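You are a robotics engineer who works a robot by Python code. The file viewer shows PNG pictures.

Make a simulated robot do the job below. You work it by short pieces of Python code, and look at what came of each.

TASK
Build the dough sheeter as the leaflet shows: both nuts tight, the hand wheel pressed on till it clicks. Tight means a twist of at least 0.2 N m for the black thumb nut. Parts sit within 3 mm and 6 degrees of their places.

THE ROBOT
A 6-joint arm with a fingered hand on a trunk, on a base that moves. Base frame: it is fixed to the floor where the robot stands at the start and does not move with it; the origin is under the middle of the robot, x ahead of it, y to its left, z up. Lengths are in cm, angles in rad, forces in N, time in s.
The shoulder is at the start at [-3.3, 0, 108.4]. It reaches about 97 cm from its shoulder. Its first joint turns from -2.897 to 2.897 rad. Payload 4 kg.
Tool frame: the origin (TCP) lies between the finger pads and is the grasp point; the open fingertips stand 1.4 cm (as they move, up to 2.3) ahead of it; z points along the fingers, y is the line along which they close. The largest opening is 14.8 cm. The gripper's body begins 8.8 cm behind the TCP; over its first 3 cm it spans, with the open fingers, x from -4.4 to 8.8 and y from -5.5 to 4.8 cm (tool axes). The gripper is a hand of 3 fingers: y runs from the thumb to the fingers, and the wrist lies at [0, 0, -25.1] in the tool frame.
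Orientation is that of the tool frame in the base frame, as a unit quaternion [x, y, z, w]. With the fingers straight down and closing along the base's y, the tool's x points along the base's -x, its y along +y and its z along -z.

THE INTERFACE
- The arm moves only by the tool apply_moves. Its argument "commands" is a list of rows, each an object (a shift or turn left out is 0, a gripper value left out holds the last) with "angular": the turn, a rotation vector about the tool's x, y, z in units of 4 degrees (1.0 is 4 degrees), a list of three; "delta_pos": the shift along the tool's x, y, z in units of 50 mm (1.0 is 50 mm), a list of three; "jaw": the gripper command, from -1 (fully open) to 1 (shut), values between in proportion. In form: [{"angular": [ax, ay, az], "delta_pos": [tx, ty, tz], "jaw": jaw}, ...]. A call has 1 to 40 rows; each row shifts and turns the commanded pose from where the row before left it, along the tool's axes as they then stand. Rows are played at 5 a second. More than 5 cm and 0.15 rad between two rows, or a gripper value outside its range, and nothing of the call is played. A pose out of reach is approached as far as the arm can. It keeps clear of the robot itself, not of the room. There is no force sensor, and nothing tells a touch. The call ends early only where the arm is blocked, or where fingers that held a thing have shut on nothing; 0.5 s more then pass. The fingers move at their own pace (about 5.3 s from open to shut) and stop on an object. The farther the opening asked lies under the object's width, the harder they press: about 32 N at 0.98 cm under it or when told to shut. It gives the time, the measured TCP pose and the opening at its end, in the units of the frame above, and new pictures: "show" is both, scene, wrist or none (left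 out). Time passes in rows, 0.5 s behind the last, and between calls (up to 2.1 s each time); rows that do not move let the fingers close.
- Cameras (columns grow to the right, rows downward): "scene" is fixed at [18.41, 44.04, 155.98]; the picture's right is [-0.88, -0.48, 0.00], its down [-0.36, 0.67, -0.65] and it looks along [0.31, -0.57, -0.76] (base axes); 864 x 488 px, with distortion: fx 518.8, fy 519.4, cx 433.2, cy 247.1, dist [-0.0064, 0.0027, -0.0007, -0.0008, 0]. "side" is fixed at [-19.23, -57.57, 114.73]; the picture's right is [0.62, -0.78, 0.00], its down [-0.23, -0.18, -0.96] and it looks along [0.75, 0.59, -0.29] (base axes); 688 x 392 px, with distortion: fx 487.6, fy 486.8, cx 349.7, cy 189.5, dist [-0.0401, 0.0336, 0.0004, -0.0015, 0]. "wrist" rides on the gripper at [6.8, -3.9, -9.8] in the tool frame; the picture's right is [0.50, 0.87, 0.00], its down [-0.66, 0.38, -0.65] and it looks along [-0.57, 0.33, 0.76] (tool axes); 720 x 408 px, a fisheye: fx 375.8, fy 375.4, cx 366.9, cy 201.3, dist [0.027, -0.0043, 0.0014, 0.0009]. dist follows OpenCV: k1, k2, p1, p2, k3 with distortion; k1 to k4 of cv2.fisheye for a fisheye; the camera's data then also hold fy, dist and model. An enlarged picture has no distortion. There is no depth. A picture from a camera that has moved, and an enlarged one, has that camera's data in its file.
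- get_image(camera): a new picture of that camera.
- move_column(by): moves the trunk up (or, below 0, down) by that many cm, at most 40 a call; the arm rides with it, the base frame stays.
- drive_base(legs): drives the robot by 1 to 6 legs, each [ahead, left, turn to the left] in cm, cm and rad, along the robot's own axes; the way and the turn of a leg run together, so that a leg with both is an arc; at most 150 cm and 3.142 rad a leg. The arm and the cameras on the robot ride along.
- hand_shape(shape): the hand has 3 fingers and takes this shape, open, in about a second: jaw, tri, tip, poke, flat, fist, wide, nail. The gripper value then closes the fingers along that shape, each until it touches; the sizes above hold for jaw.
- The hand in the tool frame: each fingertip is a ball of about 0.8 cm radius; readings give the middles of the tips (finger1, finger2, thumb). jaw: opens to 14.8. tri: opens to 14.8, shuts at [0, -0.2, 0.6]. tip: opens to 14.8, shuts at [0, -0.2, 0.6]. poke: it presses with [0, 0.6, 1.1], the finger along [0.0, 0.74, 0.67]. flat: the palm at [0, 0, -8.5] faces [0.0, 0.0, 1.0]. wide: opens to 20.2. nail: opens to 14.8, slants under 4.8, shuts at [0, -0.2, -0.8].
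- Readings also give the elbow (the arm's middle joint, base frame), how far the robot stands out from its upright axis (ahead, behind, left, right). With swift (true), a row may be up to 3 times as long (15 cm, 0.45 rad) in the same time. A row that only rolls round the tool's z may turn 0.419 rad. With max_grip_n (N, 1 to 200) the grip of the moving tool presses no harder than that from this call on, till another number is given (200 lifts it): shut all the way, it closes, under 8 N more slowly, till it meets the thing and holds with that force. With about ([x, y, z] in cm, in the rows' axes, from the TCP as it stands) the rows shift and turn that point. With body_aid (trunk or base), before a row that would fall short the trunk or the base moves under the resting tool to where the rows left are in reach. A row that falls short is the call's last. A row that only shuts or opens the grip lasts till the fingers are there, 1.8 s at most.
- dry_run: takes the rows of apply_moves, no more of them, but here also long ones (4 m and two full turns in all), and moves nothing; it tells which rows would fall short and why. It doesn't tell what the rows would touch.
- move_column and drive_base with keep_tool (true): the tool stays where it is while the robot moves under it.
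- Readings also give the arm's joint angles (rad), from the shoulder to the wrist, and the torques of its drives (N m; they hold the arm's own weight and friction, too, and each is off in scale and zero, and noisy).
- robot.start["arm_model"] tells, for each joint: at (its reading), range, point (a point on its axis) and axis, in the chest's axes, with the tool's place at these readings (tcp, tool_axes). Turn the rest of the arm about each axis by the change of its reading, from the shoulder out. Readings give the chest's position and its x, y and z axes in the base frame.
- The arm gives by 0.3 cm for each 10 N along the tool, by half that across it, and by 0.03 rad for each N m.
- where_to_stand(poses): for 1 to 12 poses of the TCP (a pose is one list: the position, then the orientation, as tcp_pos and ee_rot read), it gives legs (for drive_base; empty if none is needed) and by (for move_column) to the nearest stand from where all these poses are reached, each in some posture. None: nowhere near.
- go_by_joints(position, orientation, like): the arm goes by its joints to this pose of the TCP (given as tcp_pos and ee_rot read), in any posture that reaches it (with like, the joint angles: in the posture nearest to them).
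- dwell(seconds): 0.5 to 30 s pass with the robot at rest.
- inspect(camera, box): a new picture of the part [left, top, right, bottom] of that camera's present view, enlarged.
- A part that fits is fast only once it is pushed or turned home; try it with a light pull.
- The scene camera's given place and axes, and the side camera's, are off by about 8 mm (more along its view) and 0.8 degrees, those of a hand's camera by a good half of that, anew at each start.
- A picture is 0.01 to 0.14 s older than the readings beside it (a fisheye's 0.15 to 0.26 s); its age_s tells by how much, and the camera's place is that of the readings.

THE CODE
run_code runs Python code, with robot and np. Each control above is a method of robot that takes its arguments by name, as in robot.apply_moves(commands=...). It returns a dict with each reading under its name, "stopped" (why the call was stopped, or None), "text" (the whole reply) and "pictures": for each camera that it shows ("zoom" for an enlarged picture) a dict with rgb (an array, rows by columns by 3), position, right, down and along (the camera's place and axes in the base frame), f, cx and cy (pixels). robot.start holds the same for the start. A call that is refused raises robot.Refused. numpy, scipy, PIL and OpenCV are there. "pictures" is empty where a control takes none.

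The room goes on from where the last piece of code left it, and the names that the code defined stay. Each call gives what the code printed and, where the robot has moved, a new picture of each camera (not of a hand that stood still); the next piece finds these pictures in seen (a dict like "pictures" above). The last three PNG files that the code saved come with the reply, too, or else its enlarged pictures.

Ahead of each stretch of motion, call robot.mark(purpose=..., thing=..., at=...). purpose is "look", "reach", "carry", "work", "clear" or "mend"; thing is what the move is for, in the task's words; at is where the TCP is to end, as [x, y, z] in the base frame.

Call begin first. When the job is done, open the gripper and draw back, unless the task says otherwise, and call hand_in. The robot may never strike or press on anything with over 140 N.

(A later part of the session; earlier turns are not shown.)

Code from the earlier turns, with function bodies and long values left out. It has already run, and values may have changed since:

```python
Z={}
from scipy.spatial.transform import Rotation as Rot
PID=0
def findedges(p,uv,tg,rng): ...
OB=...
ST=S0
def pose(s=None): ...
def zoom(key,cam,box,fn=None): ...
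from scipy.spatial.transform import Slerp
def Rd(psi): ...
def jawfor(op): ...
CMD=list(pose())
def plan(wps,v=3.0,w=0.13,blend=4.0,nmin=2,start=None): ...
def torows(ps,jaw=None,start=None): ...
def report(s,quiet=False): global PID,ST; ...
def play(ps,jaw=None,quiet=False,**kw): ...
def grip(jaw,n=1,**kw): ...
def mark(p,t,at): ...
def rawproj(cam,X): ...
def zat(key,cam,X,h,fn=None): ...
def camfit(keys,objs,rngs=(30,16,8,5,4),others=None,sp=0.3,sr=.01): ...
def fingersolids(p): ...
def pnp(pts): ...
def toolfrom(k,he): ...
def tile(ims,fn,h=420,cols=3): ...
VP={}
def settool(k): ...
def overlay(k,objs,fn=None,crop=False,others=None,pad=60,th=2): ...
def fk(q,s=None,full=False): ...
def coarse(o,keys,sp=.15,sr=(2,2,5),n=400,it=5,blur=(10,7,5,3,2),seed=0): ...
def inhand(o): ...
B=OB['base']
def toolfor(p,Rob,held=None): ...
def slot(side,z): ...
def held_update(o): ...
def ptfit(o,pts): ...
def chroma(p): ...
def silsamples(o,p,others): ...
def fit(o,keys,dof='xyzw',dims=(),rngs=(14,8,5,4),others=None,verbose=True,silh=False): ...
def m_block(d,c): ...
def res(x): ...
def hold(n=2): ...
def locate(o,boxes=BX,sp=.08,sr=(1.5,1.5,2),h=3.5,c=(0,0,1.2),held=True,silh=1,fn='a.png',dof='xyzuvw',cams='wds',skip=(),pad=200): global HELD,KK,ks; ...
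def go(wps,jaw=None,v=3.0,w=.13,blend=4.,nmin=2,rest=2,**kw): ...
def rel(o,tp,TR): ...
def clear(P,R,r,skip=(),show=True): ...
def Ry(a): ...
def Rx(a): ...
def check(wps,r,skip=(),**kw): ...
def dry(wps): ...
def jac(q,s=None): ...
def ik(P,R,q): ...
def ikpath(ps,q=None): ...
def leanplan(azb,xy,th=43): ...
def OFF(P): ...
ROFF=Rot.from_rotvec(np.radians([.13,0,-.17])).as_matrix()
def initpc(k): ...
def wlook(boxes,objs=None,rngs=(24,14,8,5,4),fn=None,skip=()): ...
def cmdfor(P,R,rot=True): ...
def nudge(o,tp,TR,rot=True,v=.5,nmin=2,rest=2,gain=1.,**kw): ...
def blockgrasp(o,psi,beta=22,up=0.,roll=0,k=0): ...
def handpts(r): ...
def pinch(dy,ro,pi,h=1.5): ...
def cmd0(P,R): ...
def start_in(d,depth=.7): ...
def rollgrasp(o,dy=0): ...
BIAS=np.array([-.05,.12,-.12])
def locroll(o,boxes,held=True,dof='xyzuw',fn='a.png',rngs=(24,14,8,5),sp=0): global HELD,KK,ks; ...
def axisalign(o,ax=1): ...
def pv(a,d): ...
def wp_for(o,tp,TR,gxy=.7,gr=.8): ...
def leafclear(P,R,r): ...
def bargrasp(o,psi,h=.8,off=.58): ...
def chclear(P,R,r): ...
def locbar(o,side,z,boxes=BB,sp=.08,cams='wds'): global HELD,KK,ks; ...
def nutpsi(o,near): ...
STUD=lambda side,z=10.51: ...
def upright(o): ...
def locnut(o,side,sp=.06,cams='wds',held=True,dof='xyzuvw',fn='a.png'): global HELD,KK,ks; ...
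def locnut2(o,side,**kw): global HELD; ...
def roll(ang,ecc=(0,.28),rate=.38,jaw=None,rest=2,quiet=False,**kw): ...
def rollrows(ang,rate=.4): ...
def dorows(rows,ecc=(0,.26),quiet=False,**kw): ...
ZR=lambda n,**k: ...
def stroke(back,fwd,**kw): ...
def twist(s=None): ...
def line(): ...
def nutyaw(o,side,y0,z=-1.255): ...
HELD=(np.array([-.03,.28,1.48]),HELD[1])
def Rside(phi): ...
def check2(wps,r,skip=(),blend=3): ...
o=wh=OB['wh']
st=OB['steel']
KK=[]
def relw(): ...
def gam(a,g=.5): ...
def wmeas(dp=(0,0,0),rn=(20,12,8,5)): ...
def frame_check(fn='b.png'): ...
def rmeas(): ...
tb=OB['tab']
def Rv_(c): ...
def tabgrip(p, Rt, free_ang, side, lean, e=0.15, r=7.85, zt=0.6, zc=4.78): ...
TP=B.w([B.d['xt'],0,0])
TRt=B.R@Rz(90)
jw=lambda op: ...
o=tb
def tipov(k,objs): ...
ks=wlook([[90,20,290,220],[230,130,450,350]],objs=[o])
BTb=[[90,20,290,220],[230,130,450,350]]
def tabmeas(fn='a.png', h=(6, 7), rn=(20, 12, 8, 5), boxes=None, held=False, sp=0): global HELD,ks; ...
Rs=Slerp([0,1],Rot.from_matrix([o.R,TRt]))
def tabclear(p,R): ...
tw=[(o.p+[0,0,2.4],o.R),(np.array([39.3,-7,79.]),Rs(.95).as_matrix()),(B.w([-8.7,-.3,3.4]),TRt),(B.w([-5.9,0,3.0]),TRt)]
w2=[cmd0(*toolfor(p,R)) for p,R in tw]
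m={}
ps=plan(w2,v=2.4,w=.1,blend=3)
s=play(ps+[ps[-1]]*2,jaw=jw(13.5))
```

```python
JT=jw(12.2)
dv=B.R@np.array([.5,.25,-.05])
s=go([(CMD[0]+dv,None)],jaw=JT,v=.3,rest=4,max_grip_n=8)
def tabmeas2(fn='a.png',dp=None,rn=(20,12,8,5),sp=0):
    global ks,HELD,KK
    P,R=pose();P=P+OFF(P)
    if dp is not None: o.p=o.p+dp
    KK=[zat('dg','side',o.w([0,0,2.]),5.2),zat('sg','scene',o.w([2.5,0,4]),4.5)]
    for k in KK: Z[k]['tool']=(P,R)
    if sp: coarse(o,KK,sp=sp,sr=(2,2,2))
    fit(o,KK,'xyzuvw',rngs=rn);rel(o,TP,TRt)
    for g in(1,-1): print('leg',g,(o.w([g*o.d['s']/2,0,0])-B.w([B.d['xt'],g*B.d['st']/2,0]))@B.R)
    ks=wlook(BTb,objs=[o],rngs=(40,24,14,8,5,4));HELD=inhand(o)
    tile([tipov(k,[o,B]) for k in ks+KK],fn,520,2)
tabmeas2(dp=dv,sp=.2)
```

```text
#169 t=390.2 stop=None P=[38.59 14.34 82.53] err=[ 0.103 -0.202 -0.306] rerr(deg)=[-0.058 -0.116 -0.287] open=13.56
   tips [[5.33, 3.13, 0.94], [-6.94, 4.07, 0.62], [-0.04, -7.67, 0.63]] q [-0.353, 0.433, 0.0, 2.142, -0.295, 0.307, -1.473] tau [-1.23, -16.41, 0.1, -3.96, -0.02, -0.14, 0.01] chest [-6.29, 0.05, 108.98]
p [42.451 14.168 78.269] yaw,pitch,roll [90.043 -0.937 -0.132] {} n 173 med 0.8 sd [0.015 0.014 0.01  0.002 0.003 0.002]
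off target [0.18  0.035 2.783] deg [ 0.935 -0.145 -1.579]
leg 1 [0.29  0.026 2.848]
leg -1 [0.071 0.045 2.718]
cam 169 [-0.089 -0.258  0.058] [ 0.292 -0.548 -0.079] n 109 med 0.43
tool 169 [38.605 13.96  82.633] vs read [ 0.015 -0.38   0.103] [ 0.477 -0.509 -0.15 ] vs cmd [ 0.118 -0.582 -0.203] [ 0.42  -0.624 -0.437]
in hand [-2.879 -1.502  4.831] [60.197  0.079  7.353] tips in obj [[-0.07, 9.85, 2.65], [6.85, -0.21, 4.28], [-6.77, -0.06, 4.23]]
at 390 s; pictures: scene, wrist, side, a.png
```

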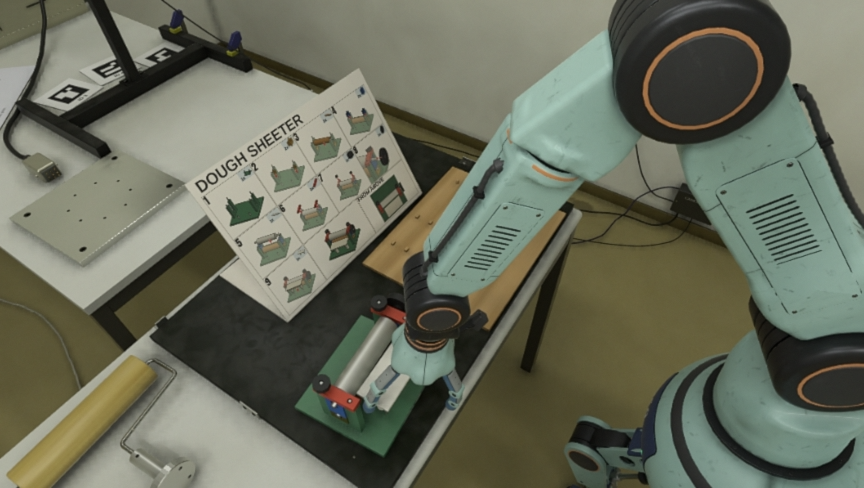

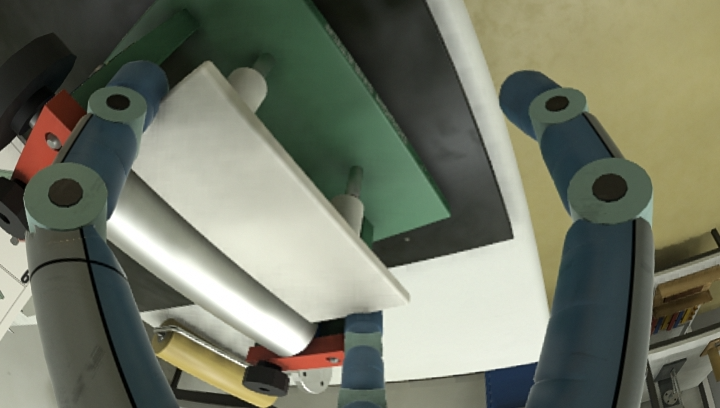

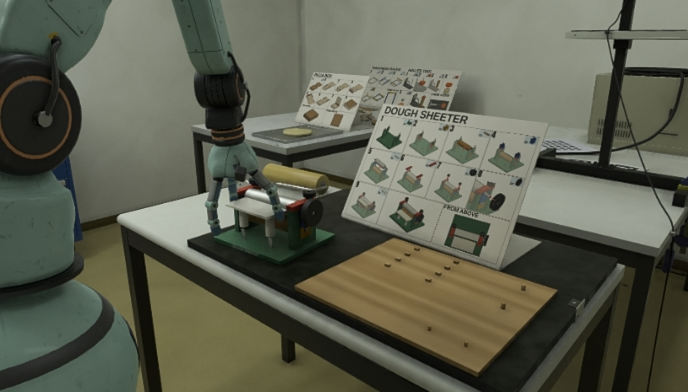

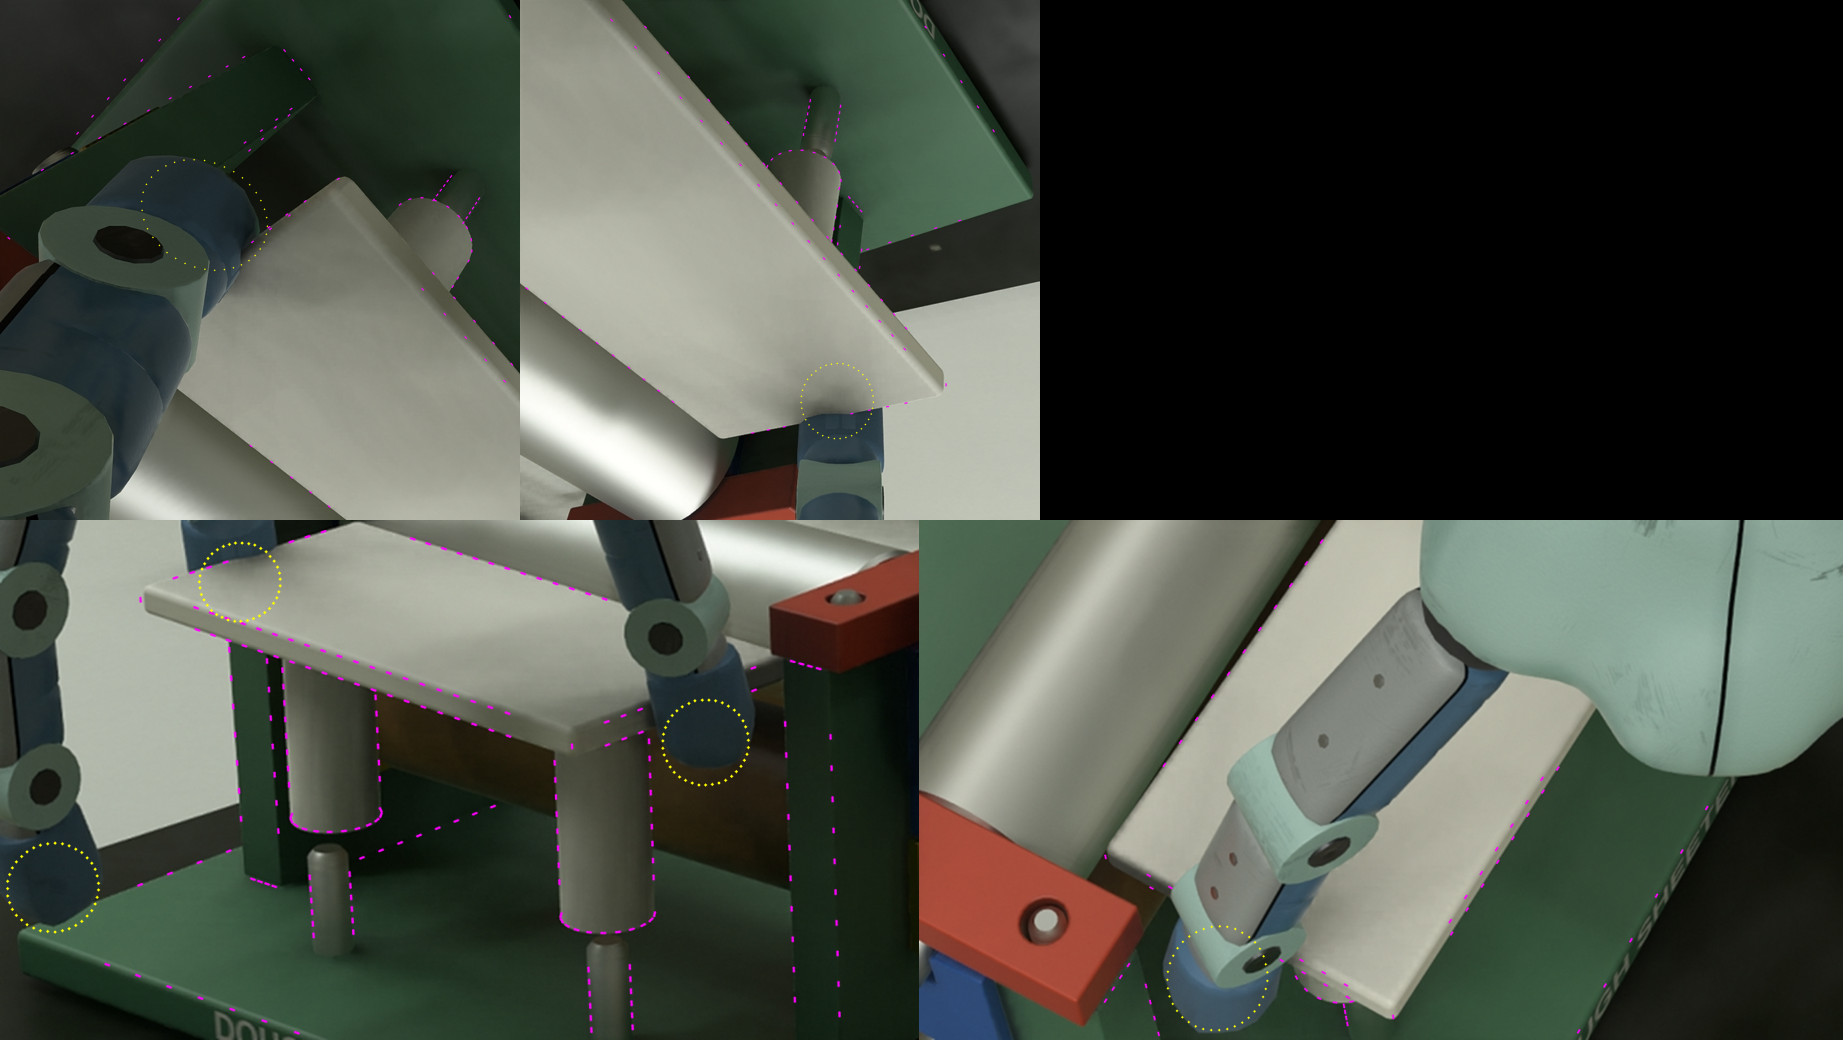

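```python
for i in range(4):
    s=robot.dwell(seconds=.5);report(s,True);print(ST['clock'],ST['opening'],ST['fingertips'])
```

```text
390.7 13.56 [[5.33, 3.13, 0.94], [-6.94, 4.07, 0.62], [-0.04, -7.67, 0.63]]
391.2 13.56 [[5.33, 3.13, 0.94], [-6.94, 4.07, 0.62], [-0.04, -7.67, 0.63]]
391.7 13.56 [[5.33, 3.13, 0.94], [-6.94, 4.07, 0.62], [-0.04, -7.67, 0.63]]
392.2 13.56 [[5.33, 3.13, 0.94], [-6.94, 4.07, 0.62], [-0.04, -7.67, 0.63]]
at 392 s; pictures: scene, wrist, side
```

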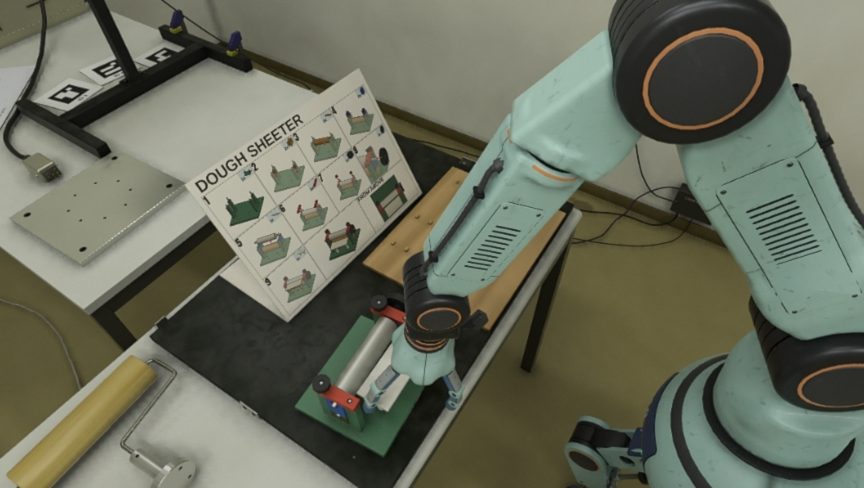

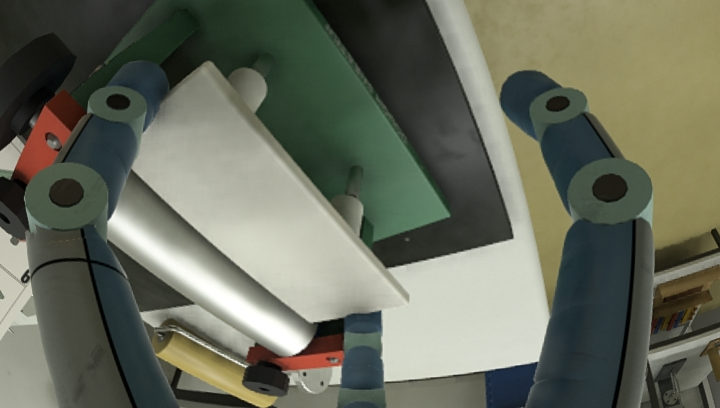

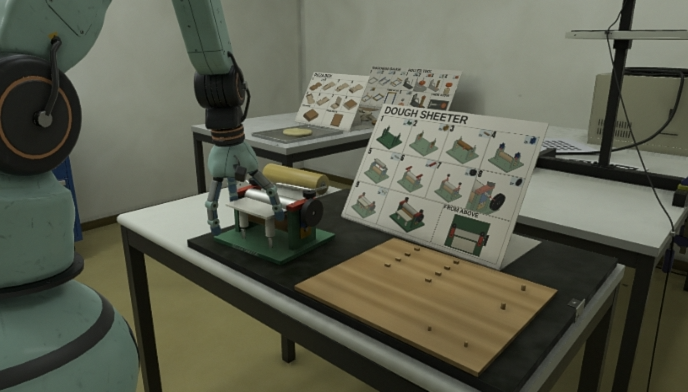

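```python
BW3=[[190,20,310,140],[300,140,420,260],[90,0,290,200],[260,130,480,350],[220,270,360,408],[250,0,450,170]]
def legs():
    rel(o,TP,TRt);L_=[]
    for g in(1,-1): L_.append((o.w([g*o.d['s']/2,0,0])-B.w([B.d['xt'],g*B.d['st']/2,0]))@B.R);print('leg',g,L_[-1])
    return np.array(L_)
def tabmeas3(dp=None,dims=(),rn=(20,12,8,5),sp=0,fn='a.png'):
    global ks,HELD,KK
    if dp is not None: o.p=o.p+dp
    ks=wlook(BW3,objs=[B,st],rngs=(30,20,14,8,5,4))
    KK=[zat('dg','side',o.w([0,0,2.]),5.2),zat('sg','scene',o.w([2.5,0,4]),4.5)]
    for k in KK: Z[k]['tool']=VP[PID]
    if sp: coarse(o,KK+ks[2:4],sp=sp,sr=(1.5,1.5,1.5))
    fit(o,KK+ks[:4],'xyzuvw',dims=dims,rngs=rn);HELD=inhand(o)
    tile([gam(overlay(k,[o,B]),.7) for k in ks[:2]+[ks[3]]]+[overlay('dg',[o,B]),overlay('sg',[o,B])],fn,520,3)
    return legs()
d_old=dict(o.d)
tabmeas3(dims=('L','W','H','r','s'))
p_,R_=o.p.copy(),o.R.copy()
fit(o,KK,'xyzuvw',rngs=(12,8,5));legs()
o.p,o.R=p_,R_
```

```text
cam 173 [ 0.051 -0.158  0.326] [-0.414  0.207  0.053] n 180 med 0.53
tool 173 [38.611 13.961 82.749] vs read [ 0.021 -0.379  0.219] [-0.232  0.248 -0.016] vs cmd [ 0.123 -0.58  -0.087] [-0.29   0.131 -0.303]
p [42.486 14.172 78.241] yaw,pitch,roll [90.271 -0.848 -0.359] {'L': 12.363, 'W': 5.509, 'H': 5.123, 'r': 0.899, 's': 7.954} n 327 med 0.75 sd [0.011 0.007 0.015 0.002 0.002 0.001]
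in hand [-2.969 -1.5    4.931] [60.226 -0.547  6.369] tips in obj [[-0.06, 9.89, 2.91], [6.85, -0.21, 4.3], [-6.77, -0.03, 4.4]]
off target [0.216 0.038 2.755] deg [ 0.844 -0.369 -1.353]
leg 1 [0.309 0.035 2.814]
leg -1 [0.122 0.04  2.696]
p [42.469 14.177 78.237] yaw,pitch,roll [90.019 -0.892 -0.35 ] {} n 176 med 0.62 sd [0.013 0.015 0.009 0.002 0.002 0.002]
off target [0.198 0.044 2.75 ] deg [ 0.887 -0.363 -1.604]
leg 1 [0.309 0.041 2.812]
leg -1 [0.087 0.047 2.688]
at 392 s; pictures: a.png
```

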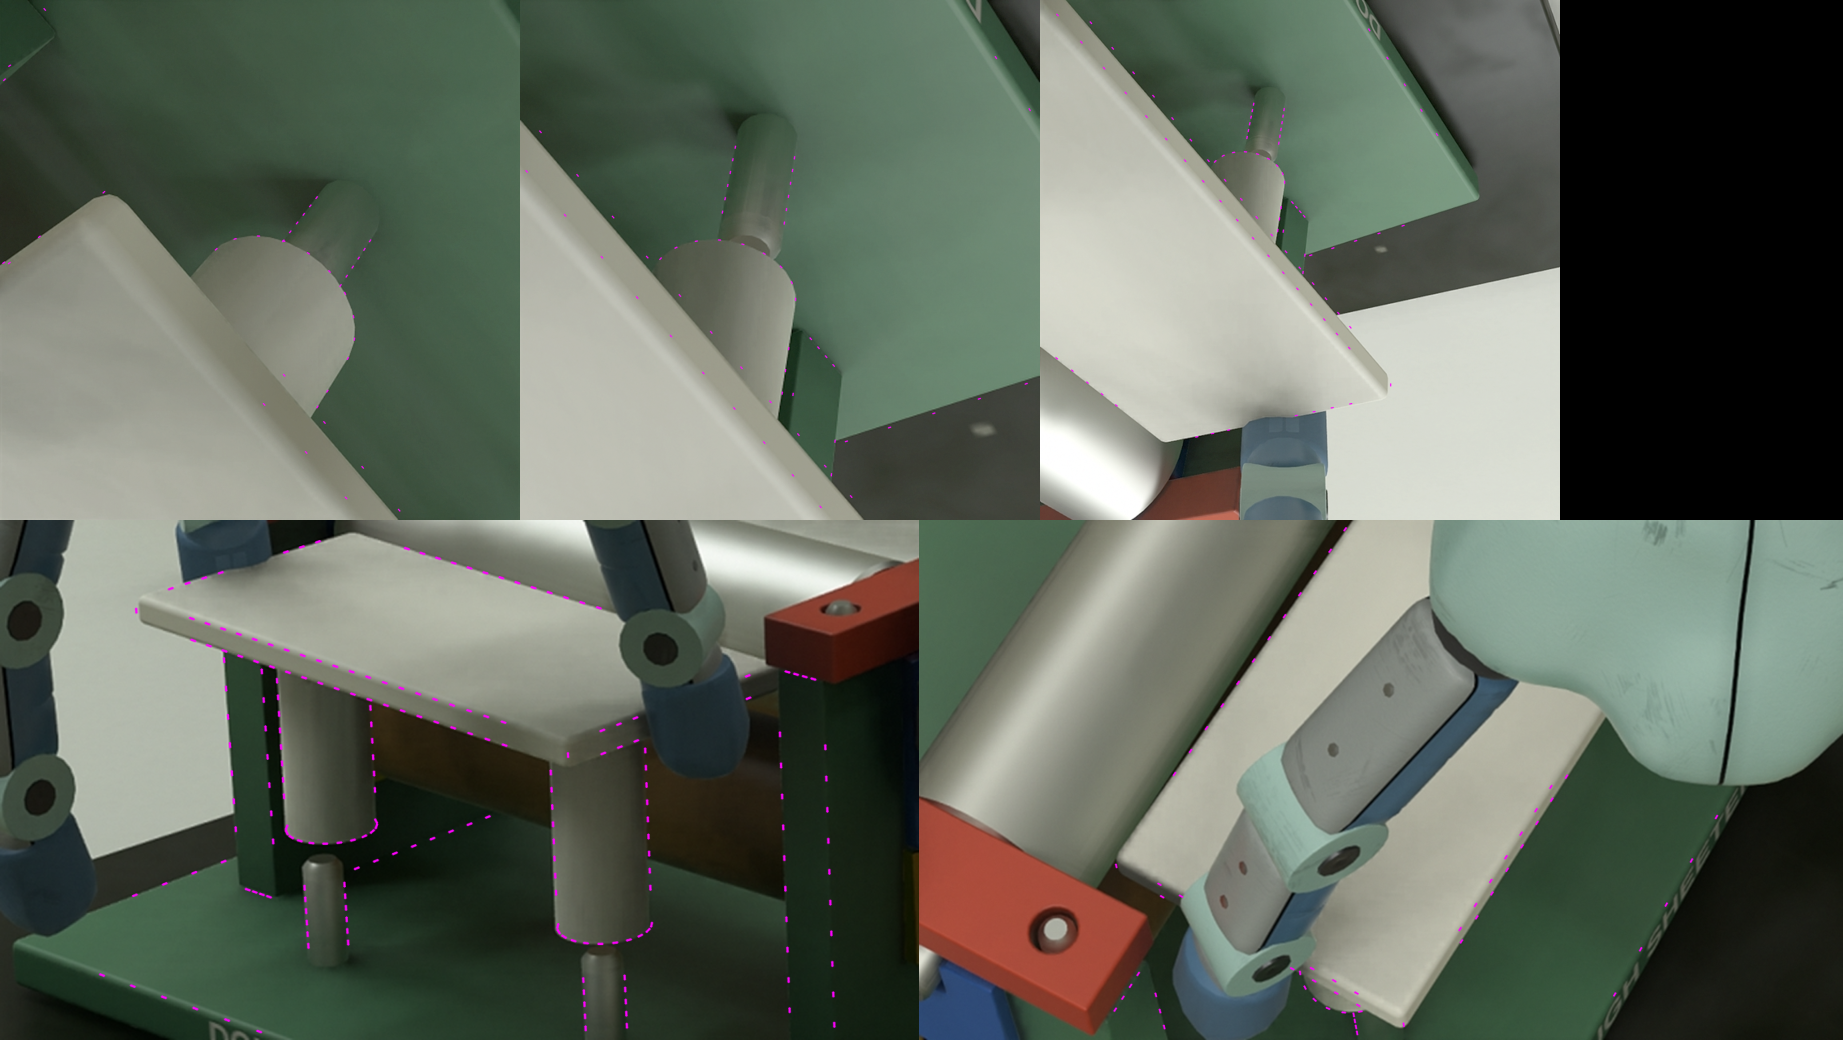

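```python
wp=wp_for(o,TP+[0,0,2.33],TRt,gxy=.9,gr=1.0)
s=go([wp],jaw=JT,v=.25,rest=2)
o.p=TP+[0,0,2.33];o.R=TRt.copy()
L_=tabmeas3(sp=.1)
p_,R_=o.p.copy(),o.R.copy()
fit(o,KK,'xyzuvw',rngs=(12,8,5));legs()
o.p,o.R=p_,R_
```

```text
#174 t=393.5 stop=None P=[38.41 14.24 82.03] err=[ 0.083 -0.238 -0.407] rerr(deg)=[ 0.168 -0.258 -0.003] open=13.56
   tips [[5.33, 3.13, 0.94], [-6.94, 4.07, 0.62], [-0.04, -7.67, 0.63]] q [-0.354, 0.443, 0.0, 2.138, -0.314, 0.312, -1.48] tau [-1.47, -16.76, -0.08, -3.97, 0.05, -0.13, 0.01] chest [-6.29, 0.05, 108.98]
cam 174 [ 0.096 -0.079  0.18 ] [-0.412  0.137 -0.019] n 143 med 0.6
tool 174 [38.502 13.91  82.4  ] vs read [ 0.092 -0.33   0.37 ] [-0.342  0.458 -0.076] vs cmd [ 0.176 -0.569 -0.037] [-0.174  0.2   -0.078]
p [42.349 14.179 77.841] yaw,pitch,roll [91.937 -0.223  0.703] {} n 328 med 0.64 sd [0.009 0.009 0.014 0.002 0.001 0.001]
in hand [-2.982 -1.495  4.953] [60.306 -0.655  6.994] tips in obj [[-0.05, 9.93, 2.83], [6.84, -0.16, 4.31], [-6.77, 0.04, 4.43]]
off target [0.079 0.049 2.354] deg [0.221 0.703 0.317]
leg 1 [0.057 0.048 2.37 ]
leg -1 [0.101 0.05  2.339]
p [42.305 14.167 77.839] yaw,pitch,roll [91.562 -0.175 -0.042] {} n 174 med 0.62 sd [0.015 0.016 0.009 0.002 0.002 0.003]
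off target [0.035 0.038 2.352] deg [ 0.175 -0.042 -0.059]
leg 1 [0.039 0.037 2.365]
leg -1 [0.03  0.039 2.34 ]
at 394 s; pictures: scene, wrist, side, a.png
```

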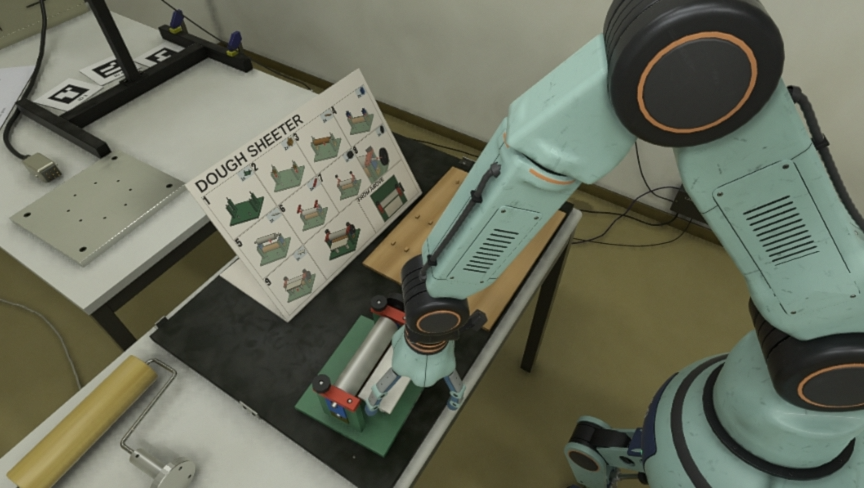

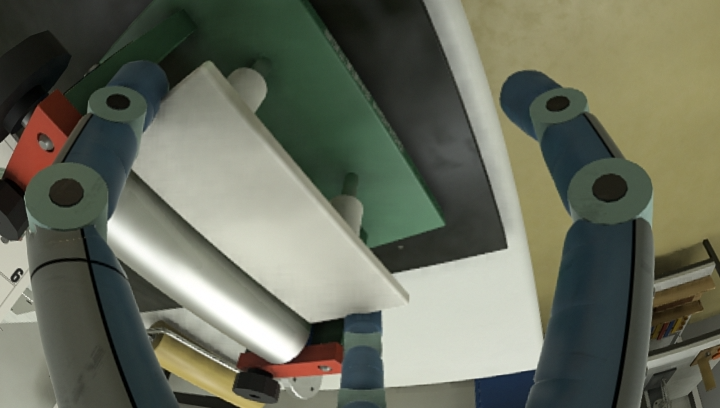

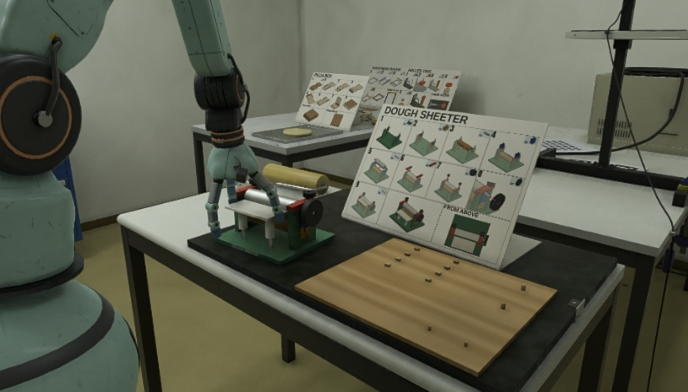

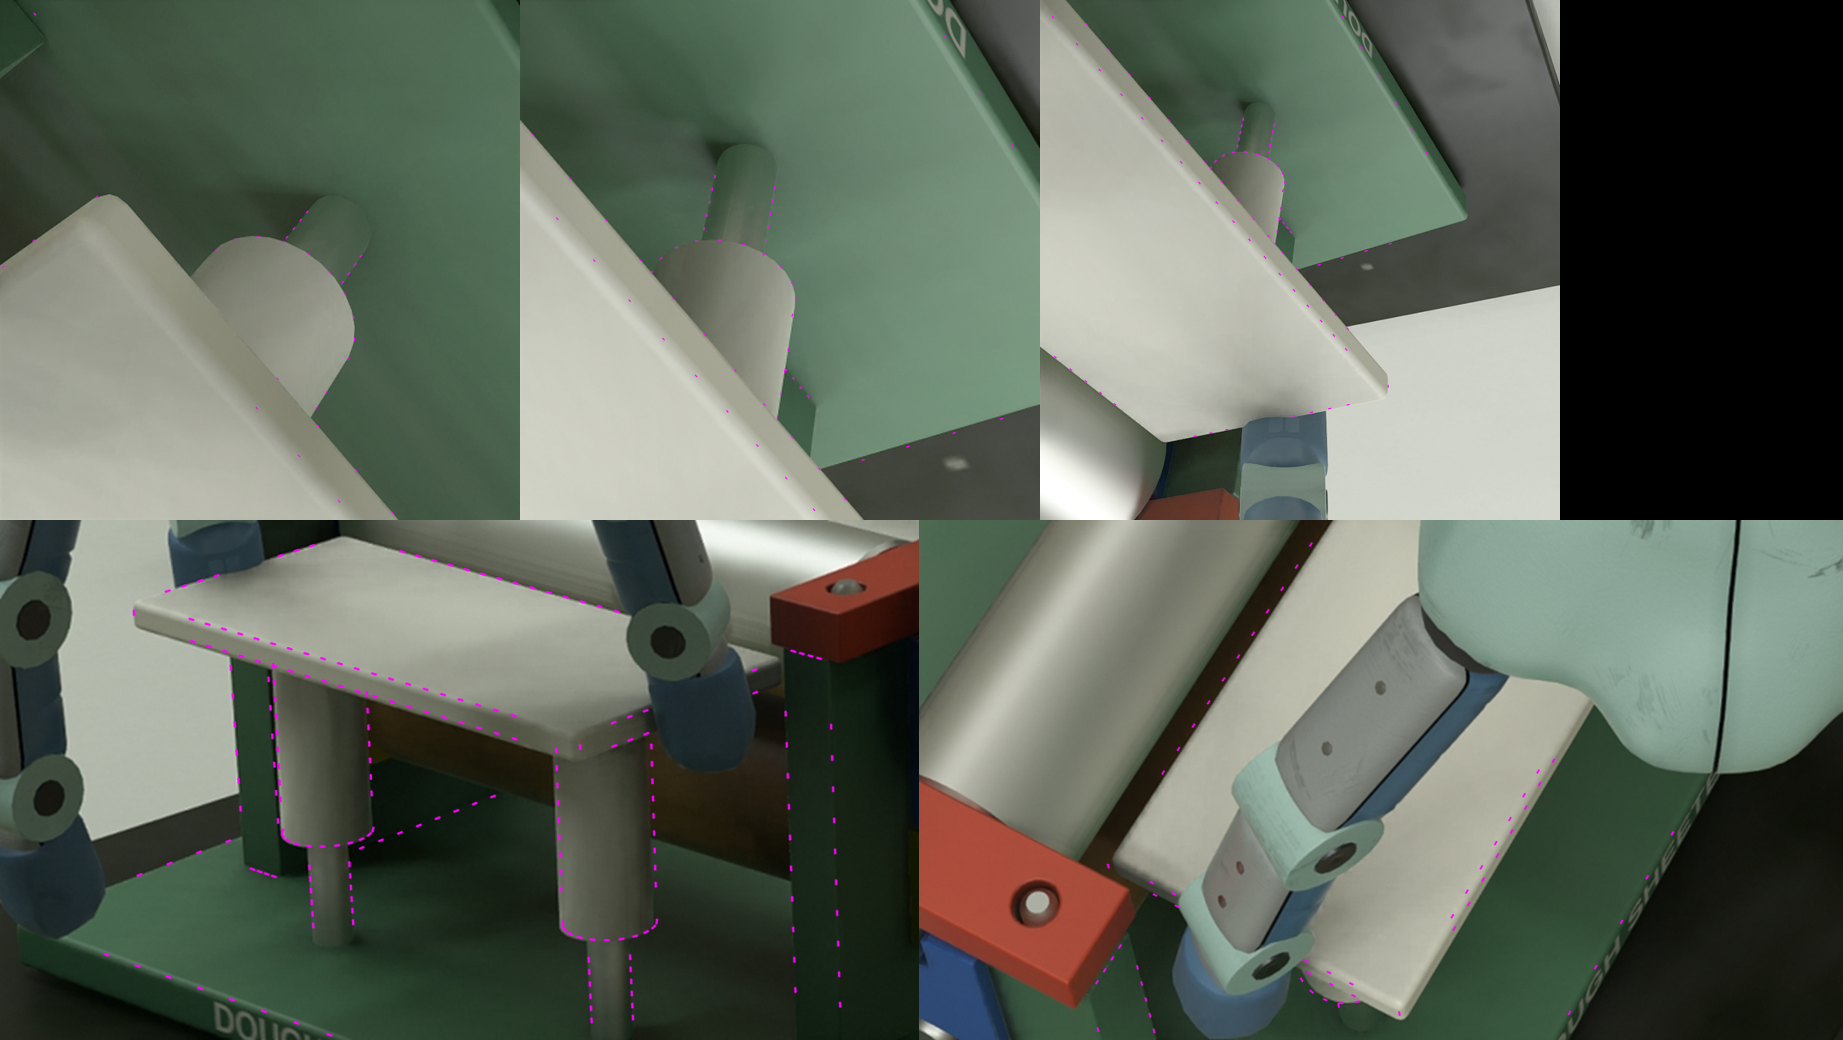

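```python
def tabmeas4(dp=None,rn=(20,12,8,5),sp=0,fn='a.png'):
    global KK
    if dp is not None: o.p=o.p+dp
    P,R=pose();P=P+[.03,-.36,.25]
    KK=[zat('dg','side',o.w([0,0,2.]),5.2),zat('sg','scene',o.w([2.5,0,4]),4.5)]
    for k in KK: Z[k]['tool']=(P,R)
    if sp: coarse(o,KK,sp=sp,sr=(1.5,1.5,1.5))
    fit(o,KK,'xyzuvw',rngs=rn)
    tile([overlay('dg',[o,B]),overlay('sg',[o,B])],fn,520)
    return legs()
fit(o,KK,'xyzuvw',rngs=(12,8,5))
dv=B.R@np.array([-.04,-.035,-.48])
s=go([(CMD[0]+dv,None)],jaw=JT,v=.25,rest=2)
L_=tabmeas4(dp=dv,sp=.1)
```

```text
p [42.305 14.167 77.839] yaw,pitch,roll [91.562 -0.175 -0.042] {} n 174 med 0.62 sd [0.015 0.016 0.009 0.002 0.002 0.003]
#175 t=394.8 stop=None P=[38.48 14.39 81.7 ] err=[ 0.192 -0.052 -0.257] rerr(deg)=[ 0.003 -0.064 -0.154] open=13.56
   tips [[5.33, 3.13, 0.94], [-6.94, 4.07, 0.62], [-0.04, -7.67, 0.63]] q [-0.354, 0.452, 0.0, 2.14, -0.325, 0.302, -1.468] tau [-0.91, -16.18, -0.11, -4.22, -0.1, -0.24, 0.03] chest [-6.29, 0.05, 108.98]
p [42.24  14.134 77.435] yaw,pitch,roll [91.529 -0.118 -0.159] {} n 175 med 0.46 sd [0.014 0.015 0.009 0.002 0.002 0.002]
off target [-0.031  0.007  1.949] deg [ 0.118 -0.159 -0.092]
leg 1 [-0.025  0.006  1.957]
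leg -1 [-0.038  0.008  1.941]
at 395 s; pictures: scene, wrist, side, a.png
```

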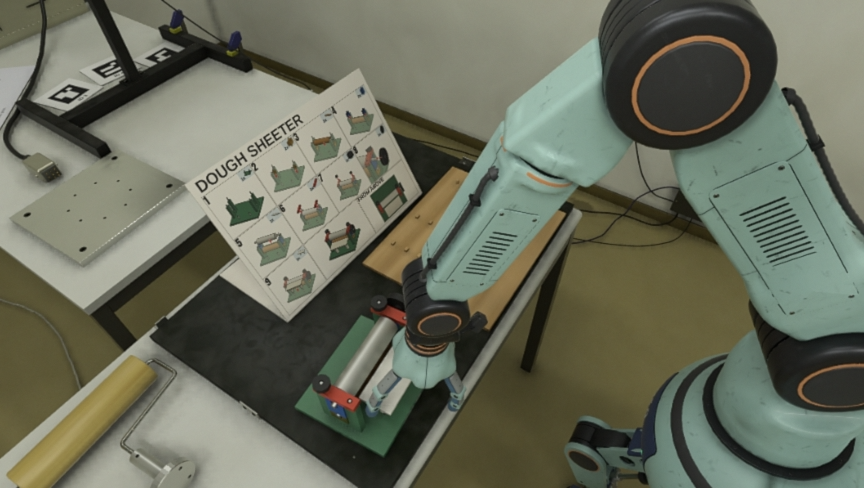

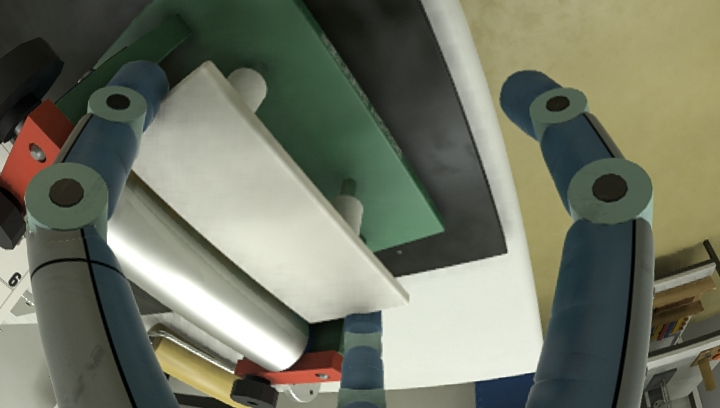

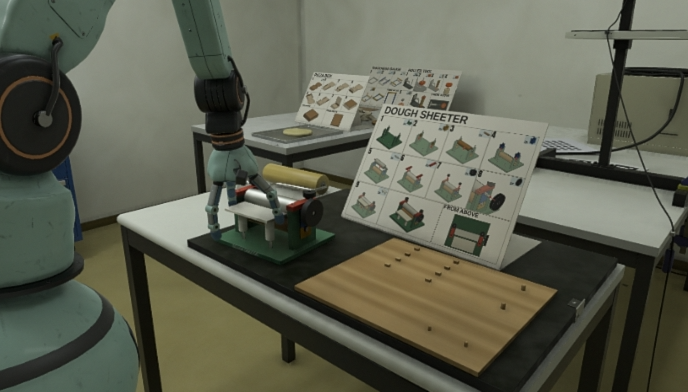

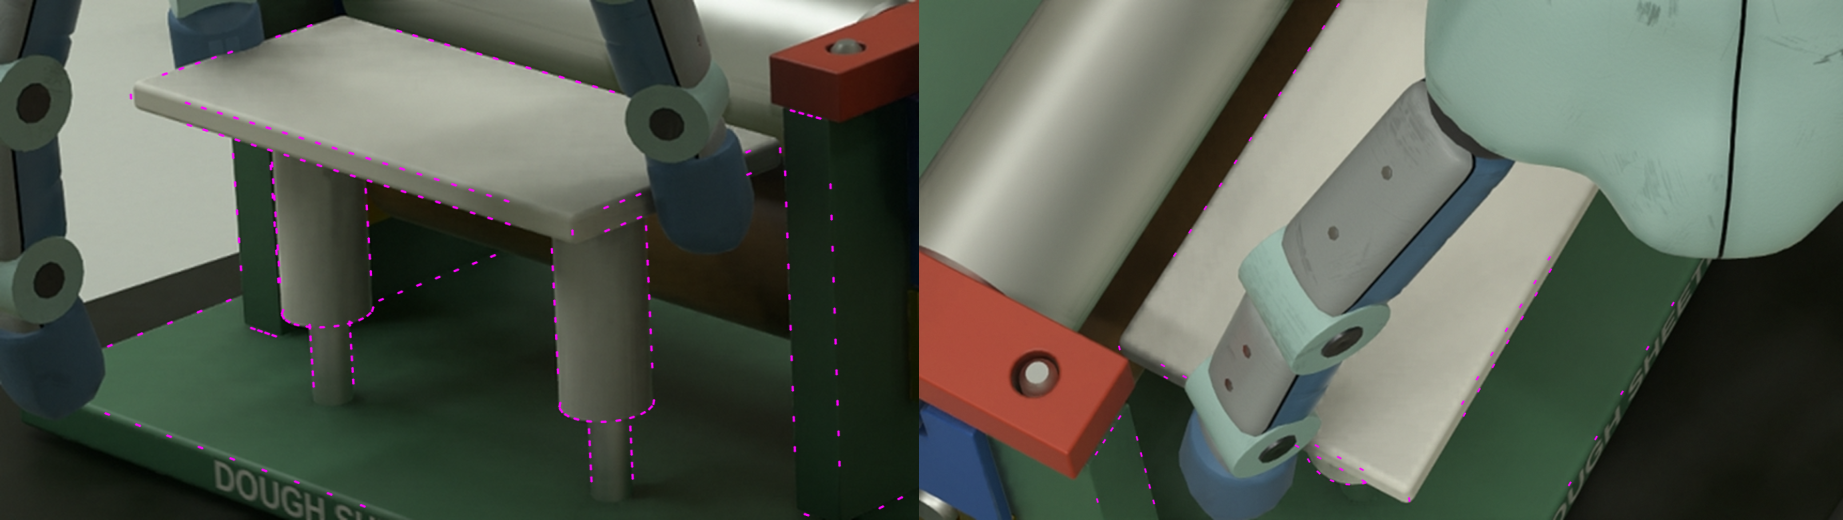

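```python
dv=B.R@np.array([.02,0,-2.05])
s=go([(CMD[0]+dv,None)],jaw=JT,v=.45,rest=2)
L_=tabmeas4(dp=np.array([0,0,-1.92]),sp=.1)
```

```text
#176 t=396.9 stop=None P=[38.3  14.18 79.71] err=[-0.008 -0.263 -0.197] rerr(deg)=[-0.021 -0.43  -0.013] open=13.47
   tips [[5.33, 3.13, 0.94], [-6.89, 4.11, 0.48], [-0.04, -7.67, 0.63]] q [-0.354, 0.504, 0.0, 2.136, -0.398, 0.253, -1.395] tau [-1.83, -15.57, 0.17, -2.64, 0.01, -0.21, 0.0] chest [-6.3, 0.04, 108.99]
p [42.295 14.142 75.508] yaw,pitch,roll [91.467 -0.089 -0.71 ] {} n 173 med 0.47 sd [0.015 0.016 0.009 0.002 0.002 0.002]
off target [0.023 0.014 0.022] deg [ 0.088 -0.711 -0.155]
leg 1 [0.034 0.013 0.028]
leg -1 [0.012 0.014 0.015]
at 397 s; pictures: scene, wrist, side, a.png
```

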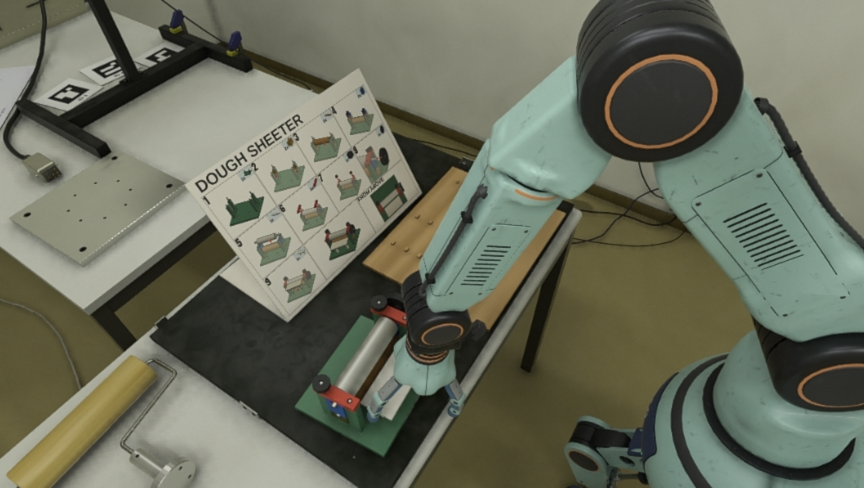

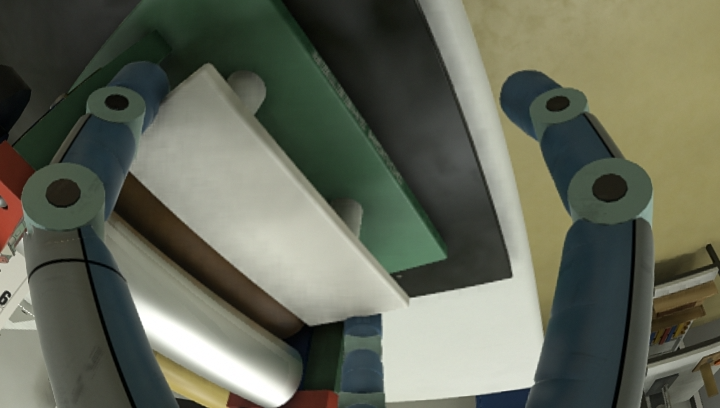

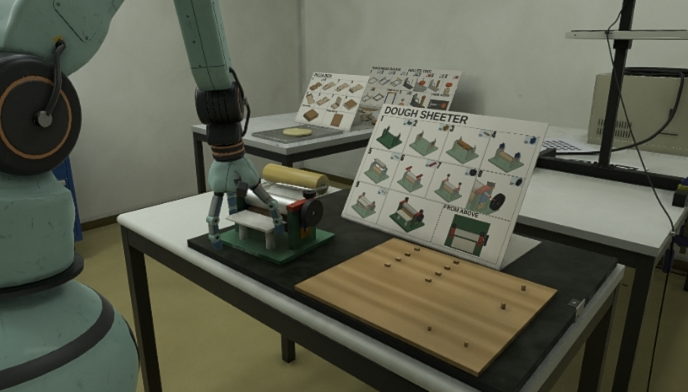

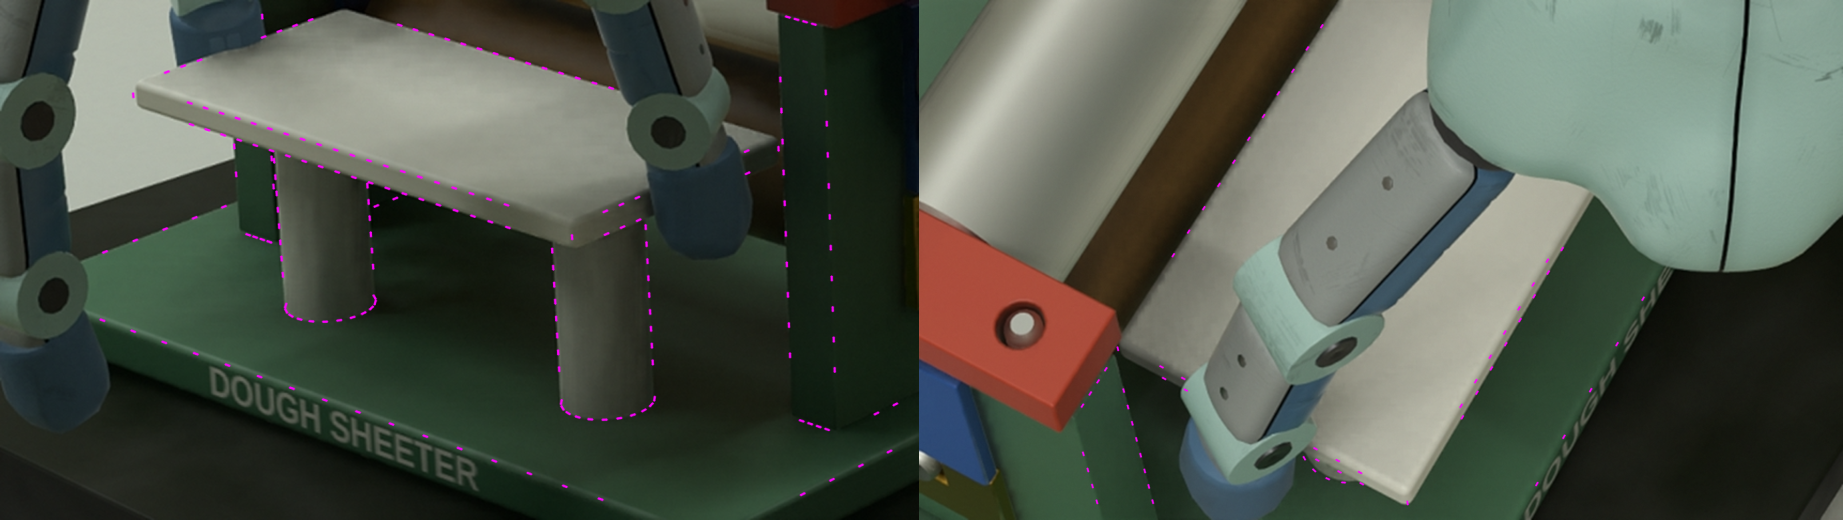

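```python
Pe=CMD[0]+[-3,-9,15]
mark('clear','white table',Pe)
c0=CMD[0].copy()
pre=[(c0+[0,0,.03],CMD[1])]*3+[(c0+[-.05,0,.06],CMD[1]),(c0+[-.12,0,.08],CMD[1]),(c0+[-.2,0,.1],CMD[1])]
s=play(pre,jaw=jw(15.5))
print(ST['opening'])
assert ST['opening']>15.0
w3=[(CMD[0]+[-2.5,0,4],None),(CMD[0]+[-3,-1,9],None),(Pe,None)]
print(check2(w3,8.55));ikpath(plan(w3));assert dry(w3)
s=go(w3,jaw=jw(15.5),v=2.2,blend=3,rest=1)
```

```text
#177 t=399.6 stop=None P=[38.3  14.33 79.67] err=[ 0.192 -0.113 -0.337] rerr(deg)=[ 0.058 -0.289 -0.009] open=15.27
   tips [[7.27, 4.16, 0.58], [-7.4, 4.32, 0.33], [0.01, -8.48, 0.38]] q [-0.356, 0.499, 0.0, 2.14, -0.389, 0.255, -1.401] tau [-1.45, -16.36, 0.04, -3.47, 0.01, 0.01, -0.01] chest [-6.3, 0.05, 108.98]
15.27
{'b1': 1.31, 'b2': 1.47, 'tab': 0.25, 'base': 0.84, 'zmin': 77.89}
{'b1': 1.31, 'b2': 1.47, 'tab': 0.25, 'base': 0.84, 'zmin': 77.89}
end q [-0.16  0.05  0.    2.25 -0.08  0.57 -1.9 ] limit margin 0.31 min|q6| 0.26 max step 0.10 err 0.00
every row is in reach

#178 t=402.2 stop=None P=[35.37  5.42 94.74] err=[ 0.062 -0.023 -0.167] rerr(deg)=[ 0.176 -0.253 -0.144] open=15.27
   tips [[7.44, 4.11, 0.42], [-7.4, 4.32, 0.33], [0.01, -8.48, 0.38]] q [-0.157, 0.054, 0.0, 2.257, -0.079, 0.555, -1.904] tau [-1.2, -10.85, 0.27, -5.77, -0.01, -0.04, -0.04] chest [-6.3, 0.04, 108.98]
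at 402 s; pictures: scene, wrist, side
```

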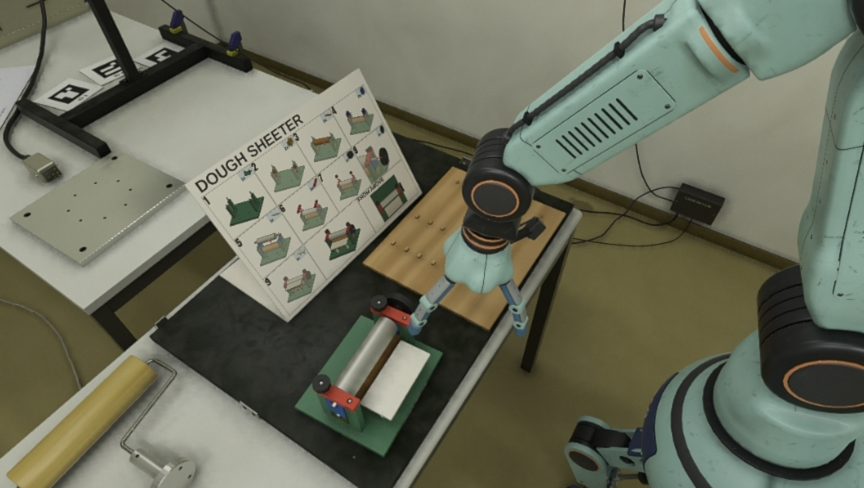

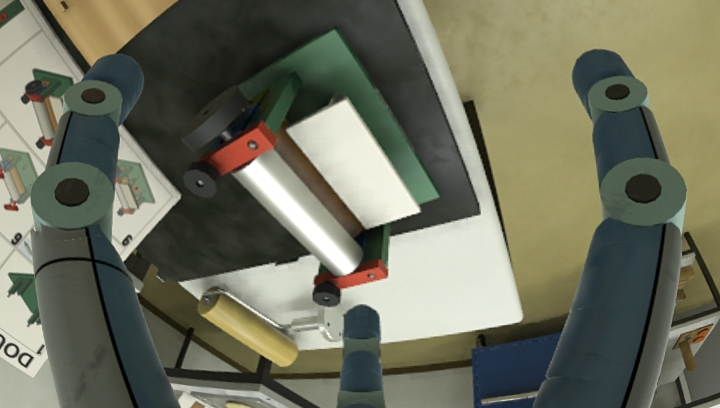

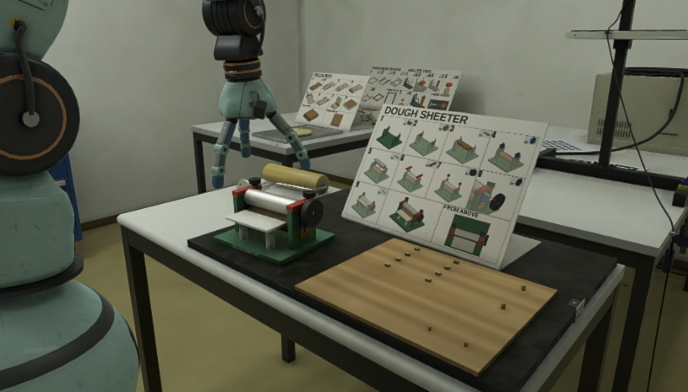

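```python
o=tb;tabmeas4(fn='c.png')
o=wh;wmeas();rmeas()
P,R=pose();VP[PID]=(P+OFF(P),R)
for n,q in OB.items(): print(n,((q.p-B.p)@B.R).round(2),Rot.from_matrix(B.R.T@q.R).as_euler('ZYX',degrees=True).round(1))
zoom('o1','scene',[285,285,455,460]);zoom('o2','side',[205,170,345,275]);zoom('o3','wrist',[170,20,470,320])
tile([Z['o1']['rgb'],Z['o2']['rgb'],Z['o3']['rgb']],'a.png',540,2)
zoom('l1','side',[340,95,550,272]);zoom('l2','side',[350,185,445,240]);zoom('l3','side',[455,165,530,220]);zoom('l4','scene',[315,215,370,265])
tile([Z[k]['rgb'] for k in('l1','l2','l3','l4')],'b.png',540,2)
```

```text
p [42.31 14.18 75.51] yaw,pitch,roll [91.266 -0.084 -0.74 ] {} n 227 med 0.54 sd [0.012 0.012 0.007 0.002 0.002 0.002]
off target [0.039 0.051 0.024] deg [ 0.082 -0.74  -0.356]
leg 1 [0.064 0.05  0.029]
leg -1 [0.015 0.052 0.018]
p [47.775  4.772 82.949] yaw,pitch,roll [  2.269 -38.323  89.65 ] {} n 181 med 0.89 sd [0.011 0.01  0.007 0.005 0.027 0.004]
hub - TCP read [ 12.382  -0.999 -11.791]
hub face vs tip (B axes) [ 0.125  1.582 -0.017] axis tilt deg (x,z) [-0.431 -0.275]
steel in B [0.007 0.17  7.48 ]
base shift [-0.012  0.015 -0.031] [0.151 0.    0.003]
insertion [ 0.067  1.446 -0.017]
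y1 [-0.05 -7.97  1.92] [179.3   0.    0. ]
y2 [0.03 7.9  1.93] [-0.2  0.   0. ]
u1 [ 0.03 -8.    4.33] [-0.   0.  -0.2]
u2 [-0.06  7.9   4.32] [-0.   0.  -0.2]
b1 [0.04 7.93 8.28] [0. 0. 0.]
b2 [-0.01 -7.94  8.28] [0. 0. 0.]
n1 [2.37 7.95 9.25] [-119.8    0.     0. ]
n2 [ 2.37 -7.95  9.25] [53.  0.  0.]
wh [ 0.07 -9.51  7.46] [  0.6 -38.3  89.6]
wood [-0.02 -0.13  3.61] [-0.1  0.  -0. ]
steel [0.01 0.17 7.48] [0. 0. 0.]
tab [-5.12  0.05  0.02] [89.6 -0.1 -0.7]
base [0. 0. 0.] [0. 0. 0.]
at 402 s; pictures: c.png, a.png, b.png
```

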